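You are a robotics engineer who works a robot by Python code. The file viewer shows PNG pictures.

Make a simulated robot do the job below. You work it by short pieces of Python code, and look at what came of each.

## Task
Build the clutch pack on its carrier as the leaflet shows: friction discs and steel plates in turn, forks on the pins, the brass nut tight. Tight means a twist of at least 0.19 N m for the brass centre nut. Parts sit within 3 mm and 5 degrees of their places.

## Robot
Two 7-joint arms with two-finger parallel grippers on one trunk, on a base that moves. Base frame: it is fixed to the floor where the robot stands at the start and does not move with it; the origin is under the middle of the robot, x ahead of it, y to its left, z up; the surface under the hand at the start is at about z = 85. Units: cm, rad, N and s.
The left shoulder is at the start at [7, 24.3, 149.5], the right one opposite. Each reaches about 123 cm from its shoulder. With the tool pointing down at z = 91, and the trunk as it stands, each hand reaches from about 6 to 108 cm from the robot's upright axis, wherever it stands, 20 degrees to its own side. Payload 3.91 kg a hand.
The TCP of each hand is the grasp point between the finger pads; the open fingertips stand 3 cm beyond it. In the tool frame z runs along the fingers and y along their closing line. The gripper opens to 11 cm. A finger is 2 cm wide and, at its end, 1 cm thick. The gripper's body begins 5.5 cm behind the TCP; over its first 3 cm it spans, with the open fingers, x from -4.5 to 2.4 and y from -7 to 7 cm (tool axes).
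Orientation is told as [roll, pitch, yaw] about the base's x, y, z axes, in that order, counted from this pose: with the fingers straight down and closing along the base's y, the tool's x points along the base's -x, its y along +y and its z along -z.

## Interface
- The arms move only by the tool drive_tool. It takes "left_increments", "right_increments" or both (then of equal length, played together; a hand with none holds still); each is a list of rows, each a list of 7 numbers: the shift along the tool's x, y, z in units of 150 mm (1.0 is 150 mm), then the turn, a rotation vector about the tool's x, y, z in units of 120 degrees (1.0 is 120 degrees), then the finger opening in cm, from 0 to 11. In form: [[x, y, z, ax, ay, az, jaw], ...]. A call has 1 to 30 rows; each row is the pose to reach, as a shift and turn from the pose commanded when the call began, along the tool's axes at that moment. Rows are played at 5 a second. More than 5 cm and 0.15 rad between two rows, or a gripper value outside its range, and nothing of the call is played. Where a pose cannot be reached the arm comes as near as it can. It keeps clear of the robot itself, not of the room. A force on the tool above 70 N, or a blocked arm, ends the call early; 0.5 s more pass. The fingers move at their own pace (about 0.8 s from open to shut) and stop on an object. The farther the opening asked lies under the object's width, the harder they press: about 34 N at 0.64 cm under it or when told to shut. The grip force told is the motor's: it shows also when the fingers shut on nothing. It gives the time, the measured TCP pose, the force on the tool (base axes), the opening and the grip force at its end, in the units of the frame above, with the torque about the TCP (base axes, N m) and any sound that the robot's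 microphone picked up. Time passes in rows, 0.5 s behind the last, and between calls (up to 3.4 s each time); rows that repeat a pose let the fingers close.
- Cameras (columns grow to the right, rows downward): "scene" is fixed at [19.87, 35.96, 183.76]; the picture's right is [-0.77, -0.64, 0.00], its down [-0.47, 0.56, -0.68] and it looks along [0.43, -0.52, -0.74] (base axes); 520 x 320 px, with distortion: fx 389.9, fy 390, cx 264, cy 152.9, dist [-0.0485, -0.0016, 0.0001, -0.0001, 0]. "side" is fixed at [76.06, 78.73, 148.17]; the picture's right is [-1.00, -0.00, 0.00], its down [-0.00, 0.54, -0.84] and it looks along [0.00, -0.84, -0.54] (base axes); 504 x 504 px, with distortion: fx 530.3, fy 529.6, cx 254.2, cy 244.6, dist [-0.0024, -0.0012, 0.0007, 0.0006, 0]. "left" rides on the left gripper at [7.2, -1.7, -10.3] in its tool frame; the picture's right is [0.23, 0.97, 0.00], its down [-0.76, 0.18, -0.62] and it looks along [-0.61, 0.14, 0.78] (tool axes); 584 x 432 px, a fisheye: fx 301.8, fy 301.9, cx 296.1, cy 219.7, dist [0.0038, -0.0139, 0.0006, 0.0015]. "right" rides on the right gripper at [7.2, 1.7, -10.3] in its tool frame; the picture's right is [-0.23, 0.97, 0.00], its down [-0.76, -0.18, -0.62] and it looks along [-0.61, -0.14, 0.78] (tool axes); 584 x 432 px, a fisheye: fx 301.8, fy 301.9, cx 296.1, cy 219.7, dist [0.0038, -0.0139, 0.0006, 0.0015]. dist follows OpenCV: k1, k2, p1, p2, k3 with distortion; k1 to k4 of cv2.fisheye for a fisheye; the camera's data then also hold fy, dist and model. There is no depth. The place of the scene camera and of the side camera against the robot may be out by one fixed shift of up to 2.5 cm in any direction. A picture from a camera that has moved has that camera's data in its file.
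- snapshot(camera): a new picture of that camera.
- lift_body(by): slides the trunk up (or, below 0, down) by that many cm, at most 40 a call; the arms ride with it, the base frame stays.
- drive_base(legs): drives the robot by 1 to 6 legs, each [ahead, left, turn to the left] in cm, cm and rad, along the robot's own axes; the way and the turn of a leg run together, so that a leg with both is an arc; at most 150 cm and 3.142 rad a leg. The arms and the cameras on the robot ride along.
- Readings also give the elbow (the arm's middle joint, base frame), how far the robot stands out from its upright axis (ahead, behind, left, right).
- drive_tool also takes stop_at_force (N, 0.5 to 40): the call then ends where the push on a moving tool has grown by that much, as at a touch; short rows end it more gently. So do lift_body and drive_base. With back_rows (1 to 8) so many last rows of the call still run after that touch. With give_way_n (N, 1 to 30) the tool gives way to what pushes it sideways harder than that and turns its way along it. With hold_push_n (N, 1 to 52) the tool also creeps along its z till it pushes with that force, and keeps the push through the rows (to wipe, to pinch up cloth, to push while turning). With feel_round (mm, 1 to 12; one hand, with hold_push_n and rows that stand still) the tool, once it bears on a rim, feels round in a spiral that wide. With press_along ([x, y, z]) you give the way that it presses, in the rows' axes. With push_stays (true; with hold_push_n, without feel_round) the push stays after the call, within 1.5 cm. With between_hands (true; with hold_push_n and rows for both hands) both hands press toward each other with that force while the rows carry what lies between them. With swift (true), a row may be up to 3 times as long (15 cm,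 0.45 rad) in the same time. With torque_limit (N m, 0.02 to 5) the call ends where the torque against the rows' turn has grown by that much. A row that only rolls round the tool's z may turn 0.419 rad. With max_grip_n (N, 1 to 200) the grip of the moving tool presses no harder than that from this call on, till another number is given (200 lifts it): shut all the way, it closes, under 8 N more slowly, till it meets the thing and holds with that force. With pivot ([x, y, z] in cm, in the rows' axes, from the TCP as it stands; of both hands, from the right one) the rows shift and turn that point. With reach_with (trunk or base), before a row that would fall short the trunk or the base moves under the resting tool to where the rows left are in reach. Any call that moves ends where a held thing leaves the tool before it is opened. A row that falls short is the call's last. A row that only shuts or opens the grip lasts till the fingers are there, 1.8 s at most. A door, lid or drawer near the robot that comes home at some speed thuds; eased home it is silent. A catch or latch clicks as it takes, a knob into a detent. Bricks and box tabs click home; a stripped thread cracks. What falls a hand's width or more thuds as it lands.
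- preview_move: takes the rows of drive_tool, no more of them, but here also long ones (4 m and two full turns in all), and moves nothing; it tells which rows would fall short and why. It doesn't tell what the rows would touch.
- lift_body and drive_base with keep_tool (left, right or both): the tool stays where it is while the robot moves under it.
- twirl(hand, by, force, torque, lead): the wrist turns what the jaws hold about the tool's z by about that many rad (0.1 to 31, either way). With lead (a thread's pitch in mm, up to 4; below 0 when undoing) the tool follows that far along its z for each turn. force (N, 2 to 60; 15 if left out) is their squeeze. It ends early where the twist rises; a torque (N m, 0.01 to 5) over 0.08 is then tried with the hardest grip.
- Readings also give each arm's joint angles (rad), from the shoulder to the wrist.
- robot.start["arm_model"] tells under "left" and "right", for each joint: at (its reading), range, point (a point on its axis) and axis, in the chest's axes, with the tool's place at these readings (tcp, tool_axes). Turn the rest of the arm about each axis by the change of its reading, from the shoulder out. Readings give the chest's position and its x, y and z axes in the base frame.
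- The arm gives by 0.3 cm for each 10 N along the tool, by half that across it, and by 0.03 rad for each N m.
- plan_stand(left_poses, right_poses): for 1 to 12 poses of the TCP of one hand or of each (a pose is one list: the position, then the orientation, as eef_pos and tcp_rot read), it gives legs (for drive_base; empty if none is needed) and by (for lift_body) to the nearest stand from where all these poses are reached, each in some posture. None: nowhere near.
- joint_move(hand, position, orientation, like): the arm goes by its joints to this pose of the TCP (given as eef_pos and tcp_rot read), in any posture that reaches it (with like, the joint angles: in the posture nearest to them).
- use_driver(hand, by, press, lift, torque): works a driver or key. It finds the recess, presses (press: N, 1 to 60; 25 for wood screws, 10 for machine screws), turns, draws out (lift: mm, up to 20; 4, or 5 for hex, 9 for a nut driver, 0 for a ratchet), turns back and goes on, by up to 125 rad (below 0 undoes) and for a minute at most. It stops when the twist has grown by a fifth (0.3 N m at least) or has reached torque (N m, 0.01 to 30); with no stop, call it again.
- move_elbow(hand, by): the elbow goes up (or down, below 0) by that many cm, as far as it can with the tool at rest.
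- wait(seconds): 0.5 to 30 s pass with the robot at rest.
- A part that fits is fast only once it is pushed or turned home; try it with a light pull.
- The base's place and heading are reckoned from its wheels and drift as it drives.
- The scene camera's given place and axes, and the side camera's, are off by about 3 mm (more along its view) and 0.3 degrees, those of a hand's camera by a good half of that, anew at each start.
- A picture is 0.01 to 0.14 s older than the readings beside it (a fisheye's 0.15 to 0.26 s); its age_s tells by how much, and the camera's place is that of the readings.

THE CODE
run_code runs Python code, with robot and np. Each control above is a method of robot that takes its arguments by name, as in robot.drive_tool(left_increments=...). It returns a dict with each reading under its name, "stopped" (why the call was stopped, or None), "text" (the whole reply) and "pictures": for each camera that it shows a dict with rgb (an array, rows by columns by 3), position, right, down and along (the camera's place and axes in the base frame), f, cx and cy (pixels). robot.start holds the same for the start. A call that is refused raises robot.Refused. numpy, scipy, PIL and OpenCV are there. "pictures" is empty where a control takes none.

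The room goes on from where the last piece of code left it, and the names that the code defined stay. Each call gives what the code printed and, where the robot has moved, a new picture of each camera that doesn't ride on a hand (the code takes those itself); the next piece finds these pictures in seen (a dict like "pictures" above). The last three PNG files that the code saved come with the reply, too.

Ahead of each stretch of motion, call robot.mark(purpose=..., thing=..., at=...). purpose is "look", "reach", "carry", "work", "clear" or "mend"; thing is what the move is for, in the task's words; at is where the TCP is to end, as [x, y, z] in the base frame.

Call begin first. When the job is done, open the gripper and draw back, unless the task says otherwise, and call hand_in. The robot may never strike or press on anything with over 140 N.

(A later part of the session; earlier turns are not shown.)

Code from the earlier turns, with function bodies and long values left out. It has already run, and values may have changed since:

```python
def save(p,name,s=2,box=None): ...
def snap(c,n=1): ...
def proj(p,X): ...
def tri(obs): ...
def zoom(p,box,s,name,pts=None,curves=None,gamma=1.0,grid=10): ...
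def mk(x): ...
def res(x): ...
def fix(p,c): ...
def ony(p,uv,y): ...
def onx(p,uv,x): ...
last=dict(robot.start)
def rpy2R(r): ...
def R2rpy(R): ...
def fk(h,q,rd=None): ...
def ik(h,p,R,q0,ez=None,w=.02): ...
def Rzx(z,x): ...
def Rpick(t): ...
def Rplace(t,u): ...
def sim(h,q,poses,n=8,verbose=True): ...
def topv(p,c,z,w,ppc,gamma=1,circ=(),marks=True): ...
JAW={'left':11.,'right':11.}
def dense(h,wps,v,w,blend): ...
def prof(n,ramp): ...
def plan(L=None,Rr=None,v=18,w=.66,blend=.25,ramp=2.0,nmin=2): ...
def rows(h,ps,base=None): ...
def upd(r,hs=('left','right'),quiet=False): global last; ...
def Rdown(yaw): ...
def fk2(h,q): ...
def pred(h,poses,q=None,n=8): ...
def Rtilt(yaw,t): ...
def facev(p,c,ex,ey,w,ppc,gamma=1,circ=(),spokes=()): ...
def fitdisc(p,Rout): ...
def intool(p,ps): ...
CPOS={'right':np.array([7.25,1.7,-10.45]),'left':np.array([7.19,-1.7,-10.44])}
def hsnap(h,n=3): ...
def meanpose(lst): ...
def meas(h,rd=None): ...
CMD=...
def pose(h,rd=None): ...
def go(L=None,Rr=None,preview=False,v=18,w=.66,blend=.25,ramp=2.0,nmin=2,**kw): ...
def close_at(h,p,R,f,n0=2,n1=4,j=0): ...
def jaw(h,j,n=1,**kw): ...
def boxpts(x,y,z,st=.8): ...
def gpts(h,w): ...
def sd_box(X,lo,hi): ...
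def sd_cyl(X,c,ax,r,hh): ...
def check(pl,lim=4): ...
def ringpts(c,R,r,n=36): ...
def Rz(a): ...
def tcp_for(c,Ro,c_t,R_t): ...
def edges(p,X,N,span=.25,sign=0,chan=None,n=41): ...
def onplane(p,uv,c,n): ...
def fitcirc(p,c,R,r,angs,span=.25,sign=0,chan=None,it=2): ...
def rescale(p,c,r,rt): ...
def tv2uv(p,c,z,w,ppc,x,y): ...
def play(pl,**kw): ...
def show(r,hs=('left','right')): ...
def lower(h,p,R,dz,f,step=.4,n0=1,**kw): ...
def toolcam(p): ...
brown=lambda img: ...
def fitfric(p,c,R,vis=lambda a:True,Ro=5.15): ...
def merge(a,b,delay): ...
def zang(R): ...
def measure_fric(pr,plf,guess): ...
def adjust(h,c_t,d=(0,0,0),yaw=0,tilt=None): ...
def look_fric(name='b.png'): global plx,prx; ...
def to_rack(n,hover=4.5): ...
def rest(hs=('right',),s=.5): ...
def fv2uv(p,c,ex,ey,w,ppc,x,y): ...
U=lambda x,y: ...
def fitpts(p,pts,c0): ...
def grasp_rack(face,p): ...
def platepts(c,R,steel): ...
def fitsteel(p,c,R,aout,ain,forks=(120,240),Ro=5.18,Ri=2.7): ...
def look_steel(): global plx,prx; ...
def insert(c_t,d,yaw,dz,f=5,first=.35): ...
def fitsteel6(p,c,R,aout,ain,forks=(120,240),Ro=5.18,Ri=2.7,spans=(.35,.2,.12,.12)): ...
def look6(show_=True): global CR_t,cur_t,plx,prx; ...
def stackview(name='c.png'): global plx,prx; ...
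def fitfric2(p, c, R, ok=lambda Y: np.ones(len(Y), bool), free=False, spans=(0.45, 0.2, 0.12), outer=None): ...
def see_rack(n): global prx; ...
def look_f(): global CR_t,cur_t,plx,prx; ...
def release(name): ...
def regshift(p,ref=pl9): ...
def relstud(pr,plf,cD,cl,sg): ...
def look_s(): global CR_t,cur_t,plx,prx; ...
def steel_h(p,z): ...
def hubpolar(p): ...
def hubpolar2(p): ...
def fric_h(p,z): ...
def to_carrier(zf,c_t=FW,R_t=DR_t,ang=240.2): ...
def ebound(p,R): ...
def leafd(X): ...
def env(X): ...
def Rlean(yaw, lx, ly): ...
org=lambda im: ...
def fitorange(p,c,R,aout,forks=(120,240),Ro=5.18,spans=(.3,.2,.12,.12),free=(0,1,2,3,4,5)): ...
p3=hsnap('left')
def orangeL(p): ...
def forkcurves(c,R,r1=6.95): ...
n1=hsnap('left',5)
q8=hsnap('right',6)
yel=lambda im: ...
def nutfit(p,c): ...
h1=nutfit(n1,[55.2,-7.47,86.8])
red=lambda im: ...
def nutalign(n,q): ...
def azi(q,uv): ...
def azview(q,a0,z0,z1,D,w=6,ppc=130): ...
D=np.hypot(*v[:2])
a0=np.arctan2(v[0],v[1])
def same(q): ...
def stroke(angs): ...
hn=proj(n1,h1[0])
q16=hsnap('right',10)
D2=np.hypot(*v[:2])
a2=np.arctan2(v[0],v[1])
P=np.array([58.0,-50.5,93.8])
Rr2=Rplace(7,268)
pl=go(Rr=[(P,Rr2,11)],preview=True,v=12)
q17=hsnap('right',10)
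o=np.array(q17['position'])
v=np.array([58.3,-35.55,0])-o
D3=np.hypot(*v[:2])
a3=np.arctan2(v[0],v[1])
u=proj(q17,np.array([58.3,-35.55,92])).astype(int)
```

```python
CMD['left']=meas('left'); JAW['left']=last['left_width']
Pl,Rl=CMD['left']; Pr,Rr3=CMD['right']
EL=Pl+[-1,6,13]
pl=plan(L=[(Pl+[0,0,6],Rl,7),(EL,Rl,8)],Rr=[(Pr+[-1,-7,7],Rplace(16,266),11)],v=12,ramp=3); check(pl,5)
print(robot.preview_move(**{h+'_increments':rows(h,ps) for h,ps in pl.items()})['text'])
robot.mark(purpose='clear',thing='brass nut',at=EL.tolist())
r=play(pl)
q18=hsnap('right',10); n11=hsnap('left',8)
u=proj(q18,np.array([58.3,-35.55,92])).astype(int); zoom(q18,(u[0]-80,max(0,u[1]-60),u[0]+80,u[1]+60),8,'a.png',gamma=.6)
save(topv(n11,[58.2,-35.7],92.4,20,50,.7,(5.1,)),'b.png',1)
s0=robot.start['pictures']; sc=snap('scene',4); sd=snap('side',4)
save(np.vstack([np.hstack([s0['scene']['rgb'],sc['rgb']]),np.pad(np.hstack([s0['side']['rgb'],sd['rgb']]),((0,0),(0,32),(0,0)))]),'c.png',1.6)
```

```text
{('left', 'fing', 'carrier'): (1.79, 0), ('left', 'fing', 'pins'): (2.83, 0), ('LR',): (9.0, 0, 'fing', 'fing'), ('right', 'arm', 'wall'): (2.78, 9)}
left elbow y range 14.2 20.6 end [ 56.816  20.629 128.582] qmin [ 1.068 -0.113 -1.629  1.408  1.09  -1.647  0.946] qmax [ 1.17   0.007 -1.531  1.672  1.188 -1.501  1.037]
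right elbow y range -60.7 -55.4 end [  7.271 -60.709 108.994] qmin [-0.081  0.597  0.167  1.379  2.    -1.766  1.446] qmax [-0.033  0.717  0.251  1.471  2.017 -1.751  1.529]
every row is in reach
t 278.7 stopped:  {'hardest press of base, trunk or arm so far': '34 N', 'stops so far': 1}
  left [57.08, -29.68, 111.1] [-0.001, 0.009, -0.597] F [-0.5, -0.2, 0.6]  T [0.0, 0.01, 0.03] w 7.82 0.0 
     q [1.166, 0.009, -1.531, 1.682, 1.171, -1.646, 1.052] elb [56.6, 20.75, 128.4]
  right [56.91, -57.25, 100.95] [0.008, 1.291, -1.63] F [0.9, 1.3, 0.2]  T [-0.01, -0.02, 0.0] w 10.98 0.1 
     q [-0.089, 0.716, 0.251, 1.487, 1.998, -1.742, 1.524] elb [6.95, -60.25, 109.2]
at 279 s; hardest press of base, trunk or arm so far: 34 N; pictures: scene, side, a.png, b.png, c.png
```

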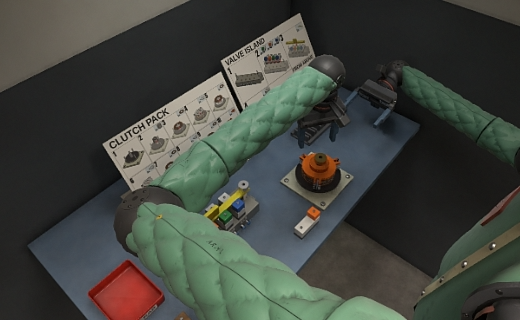

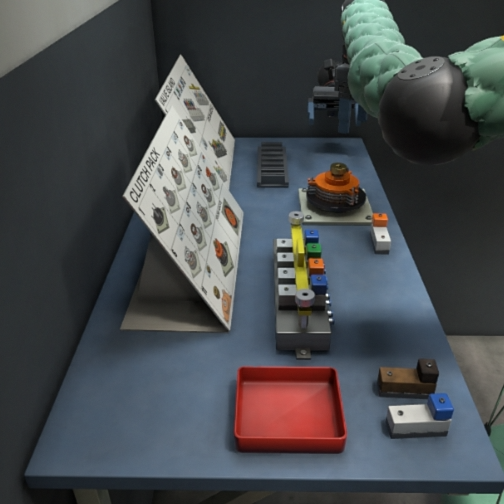

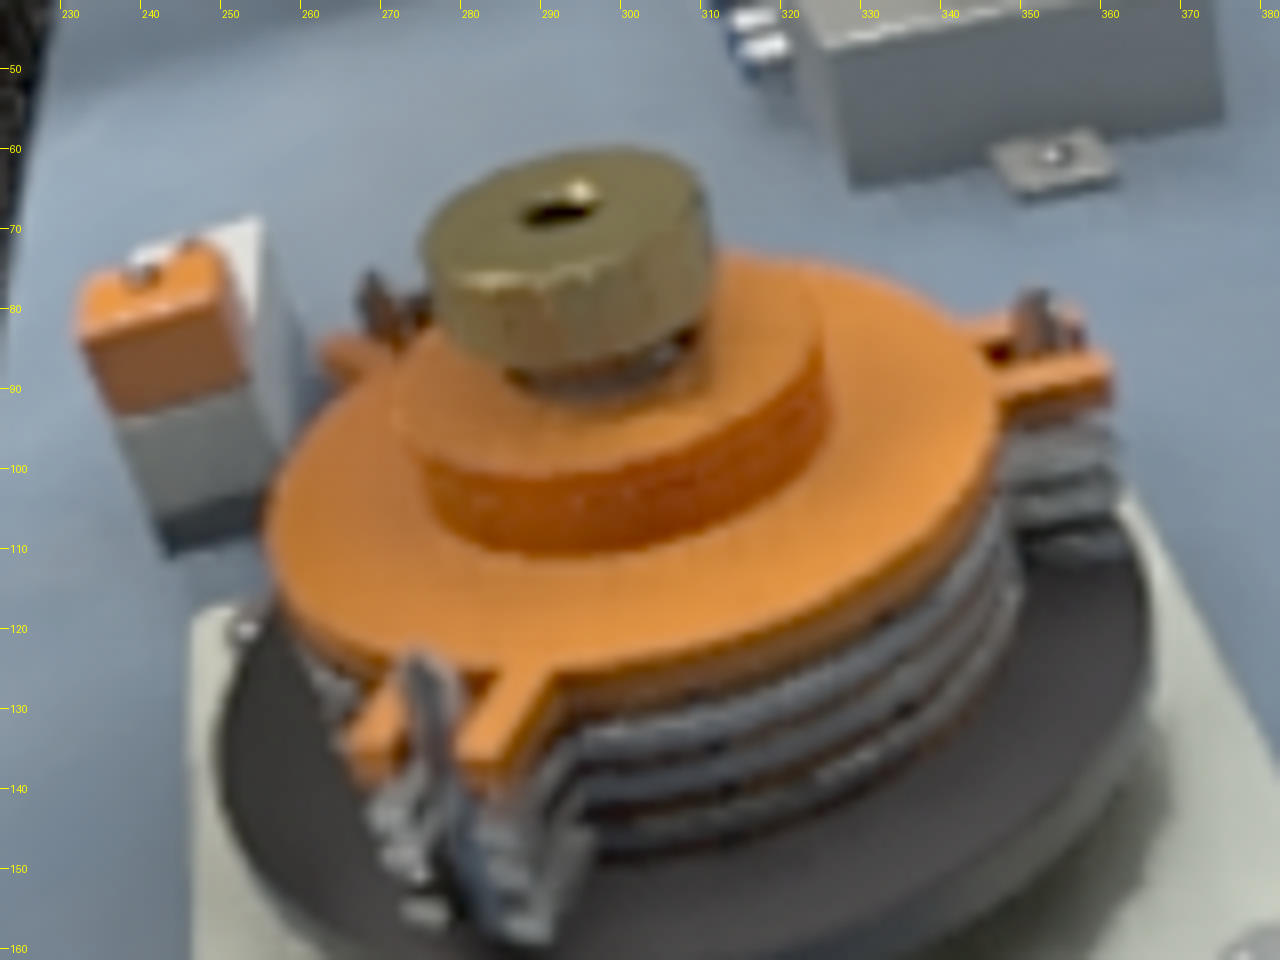

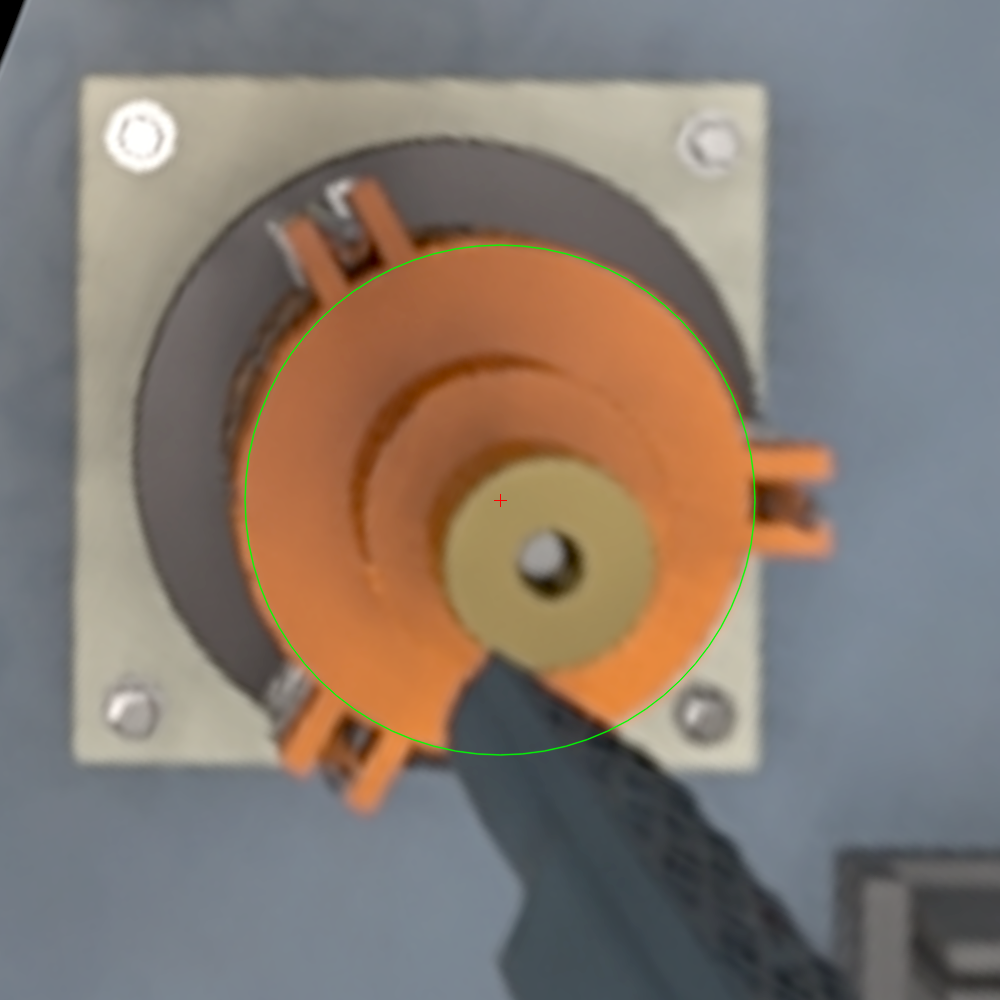

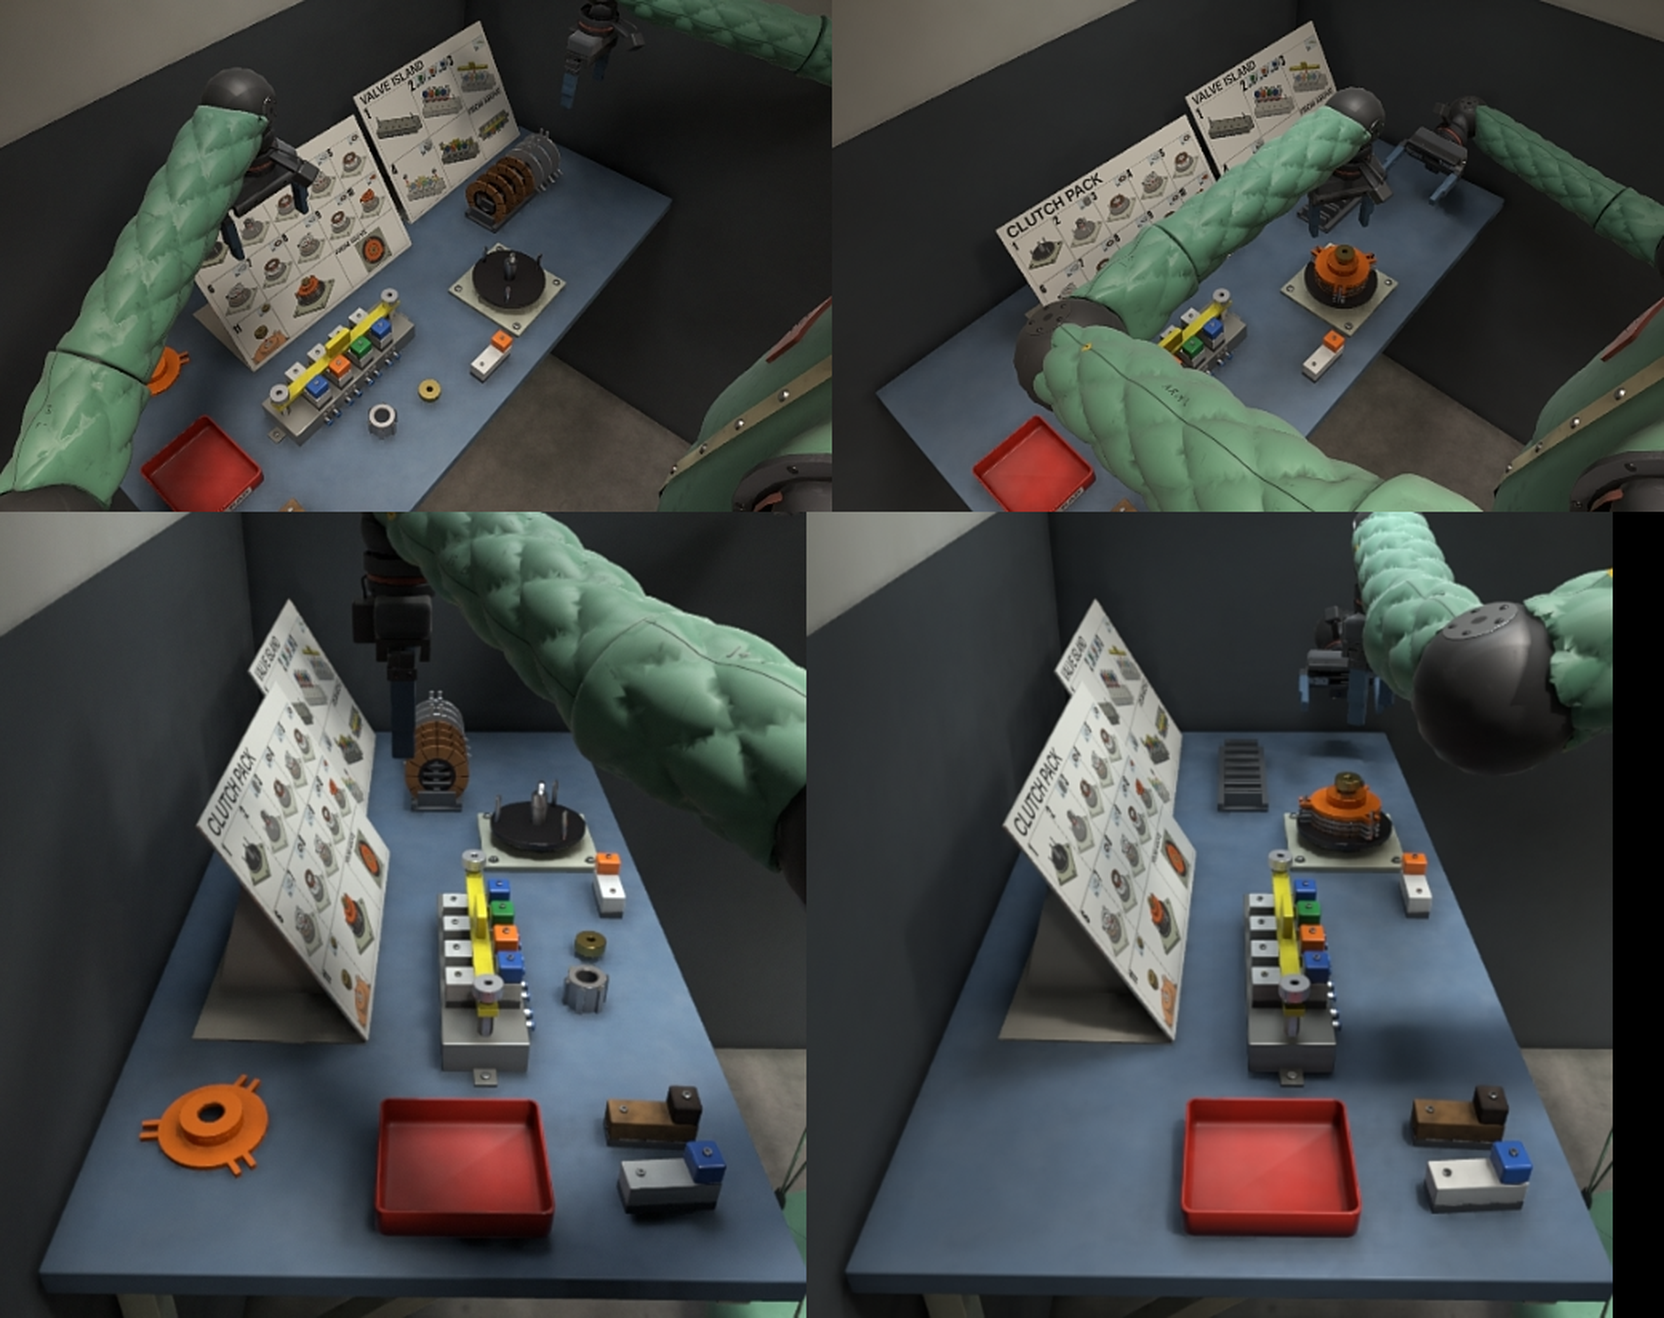

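Request:
hand_in()

```text
Handed in.
```

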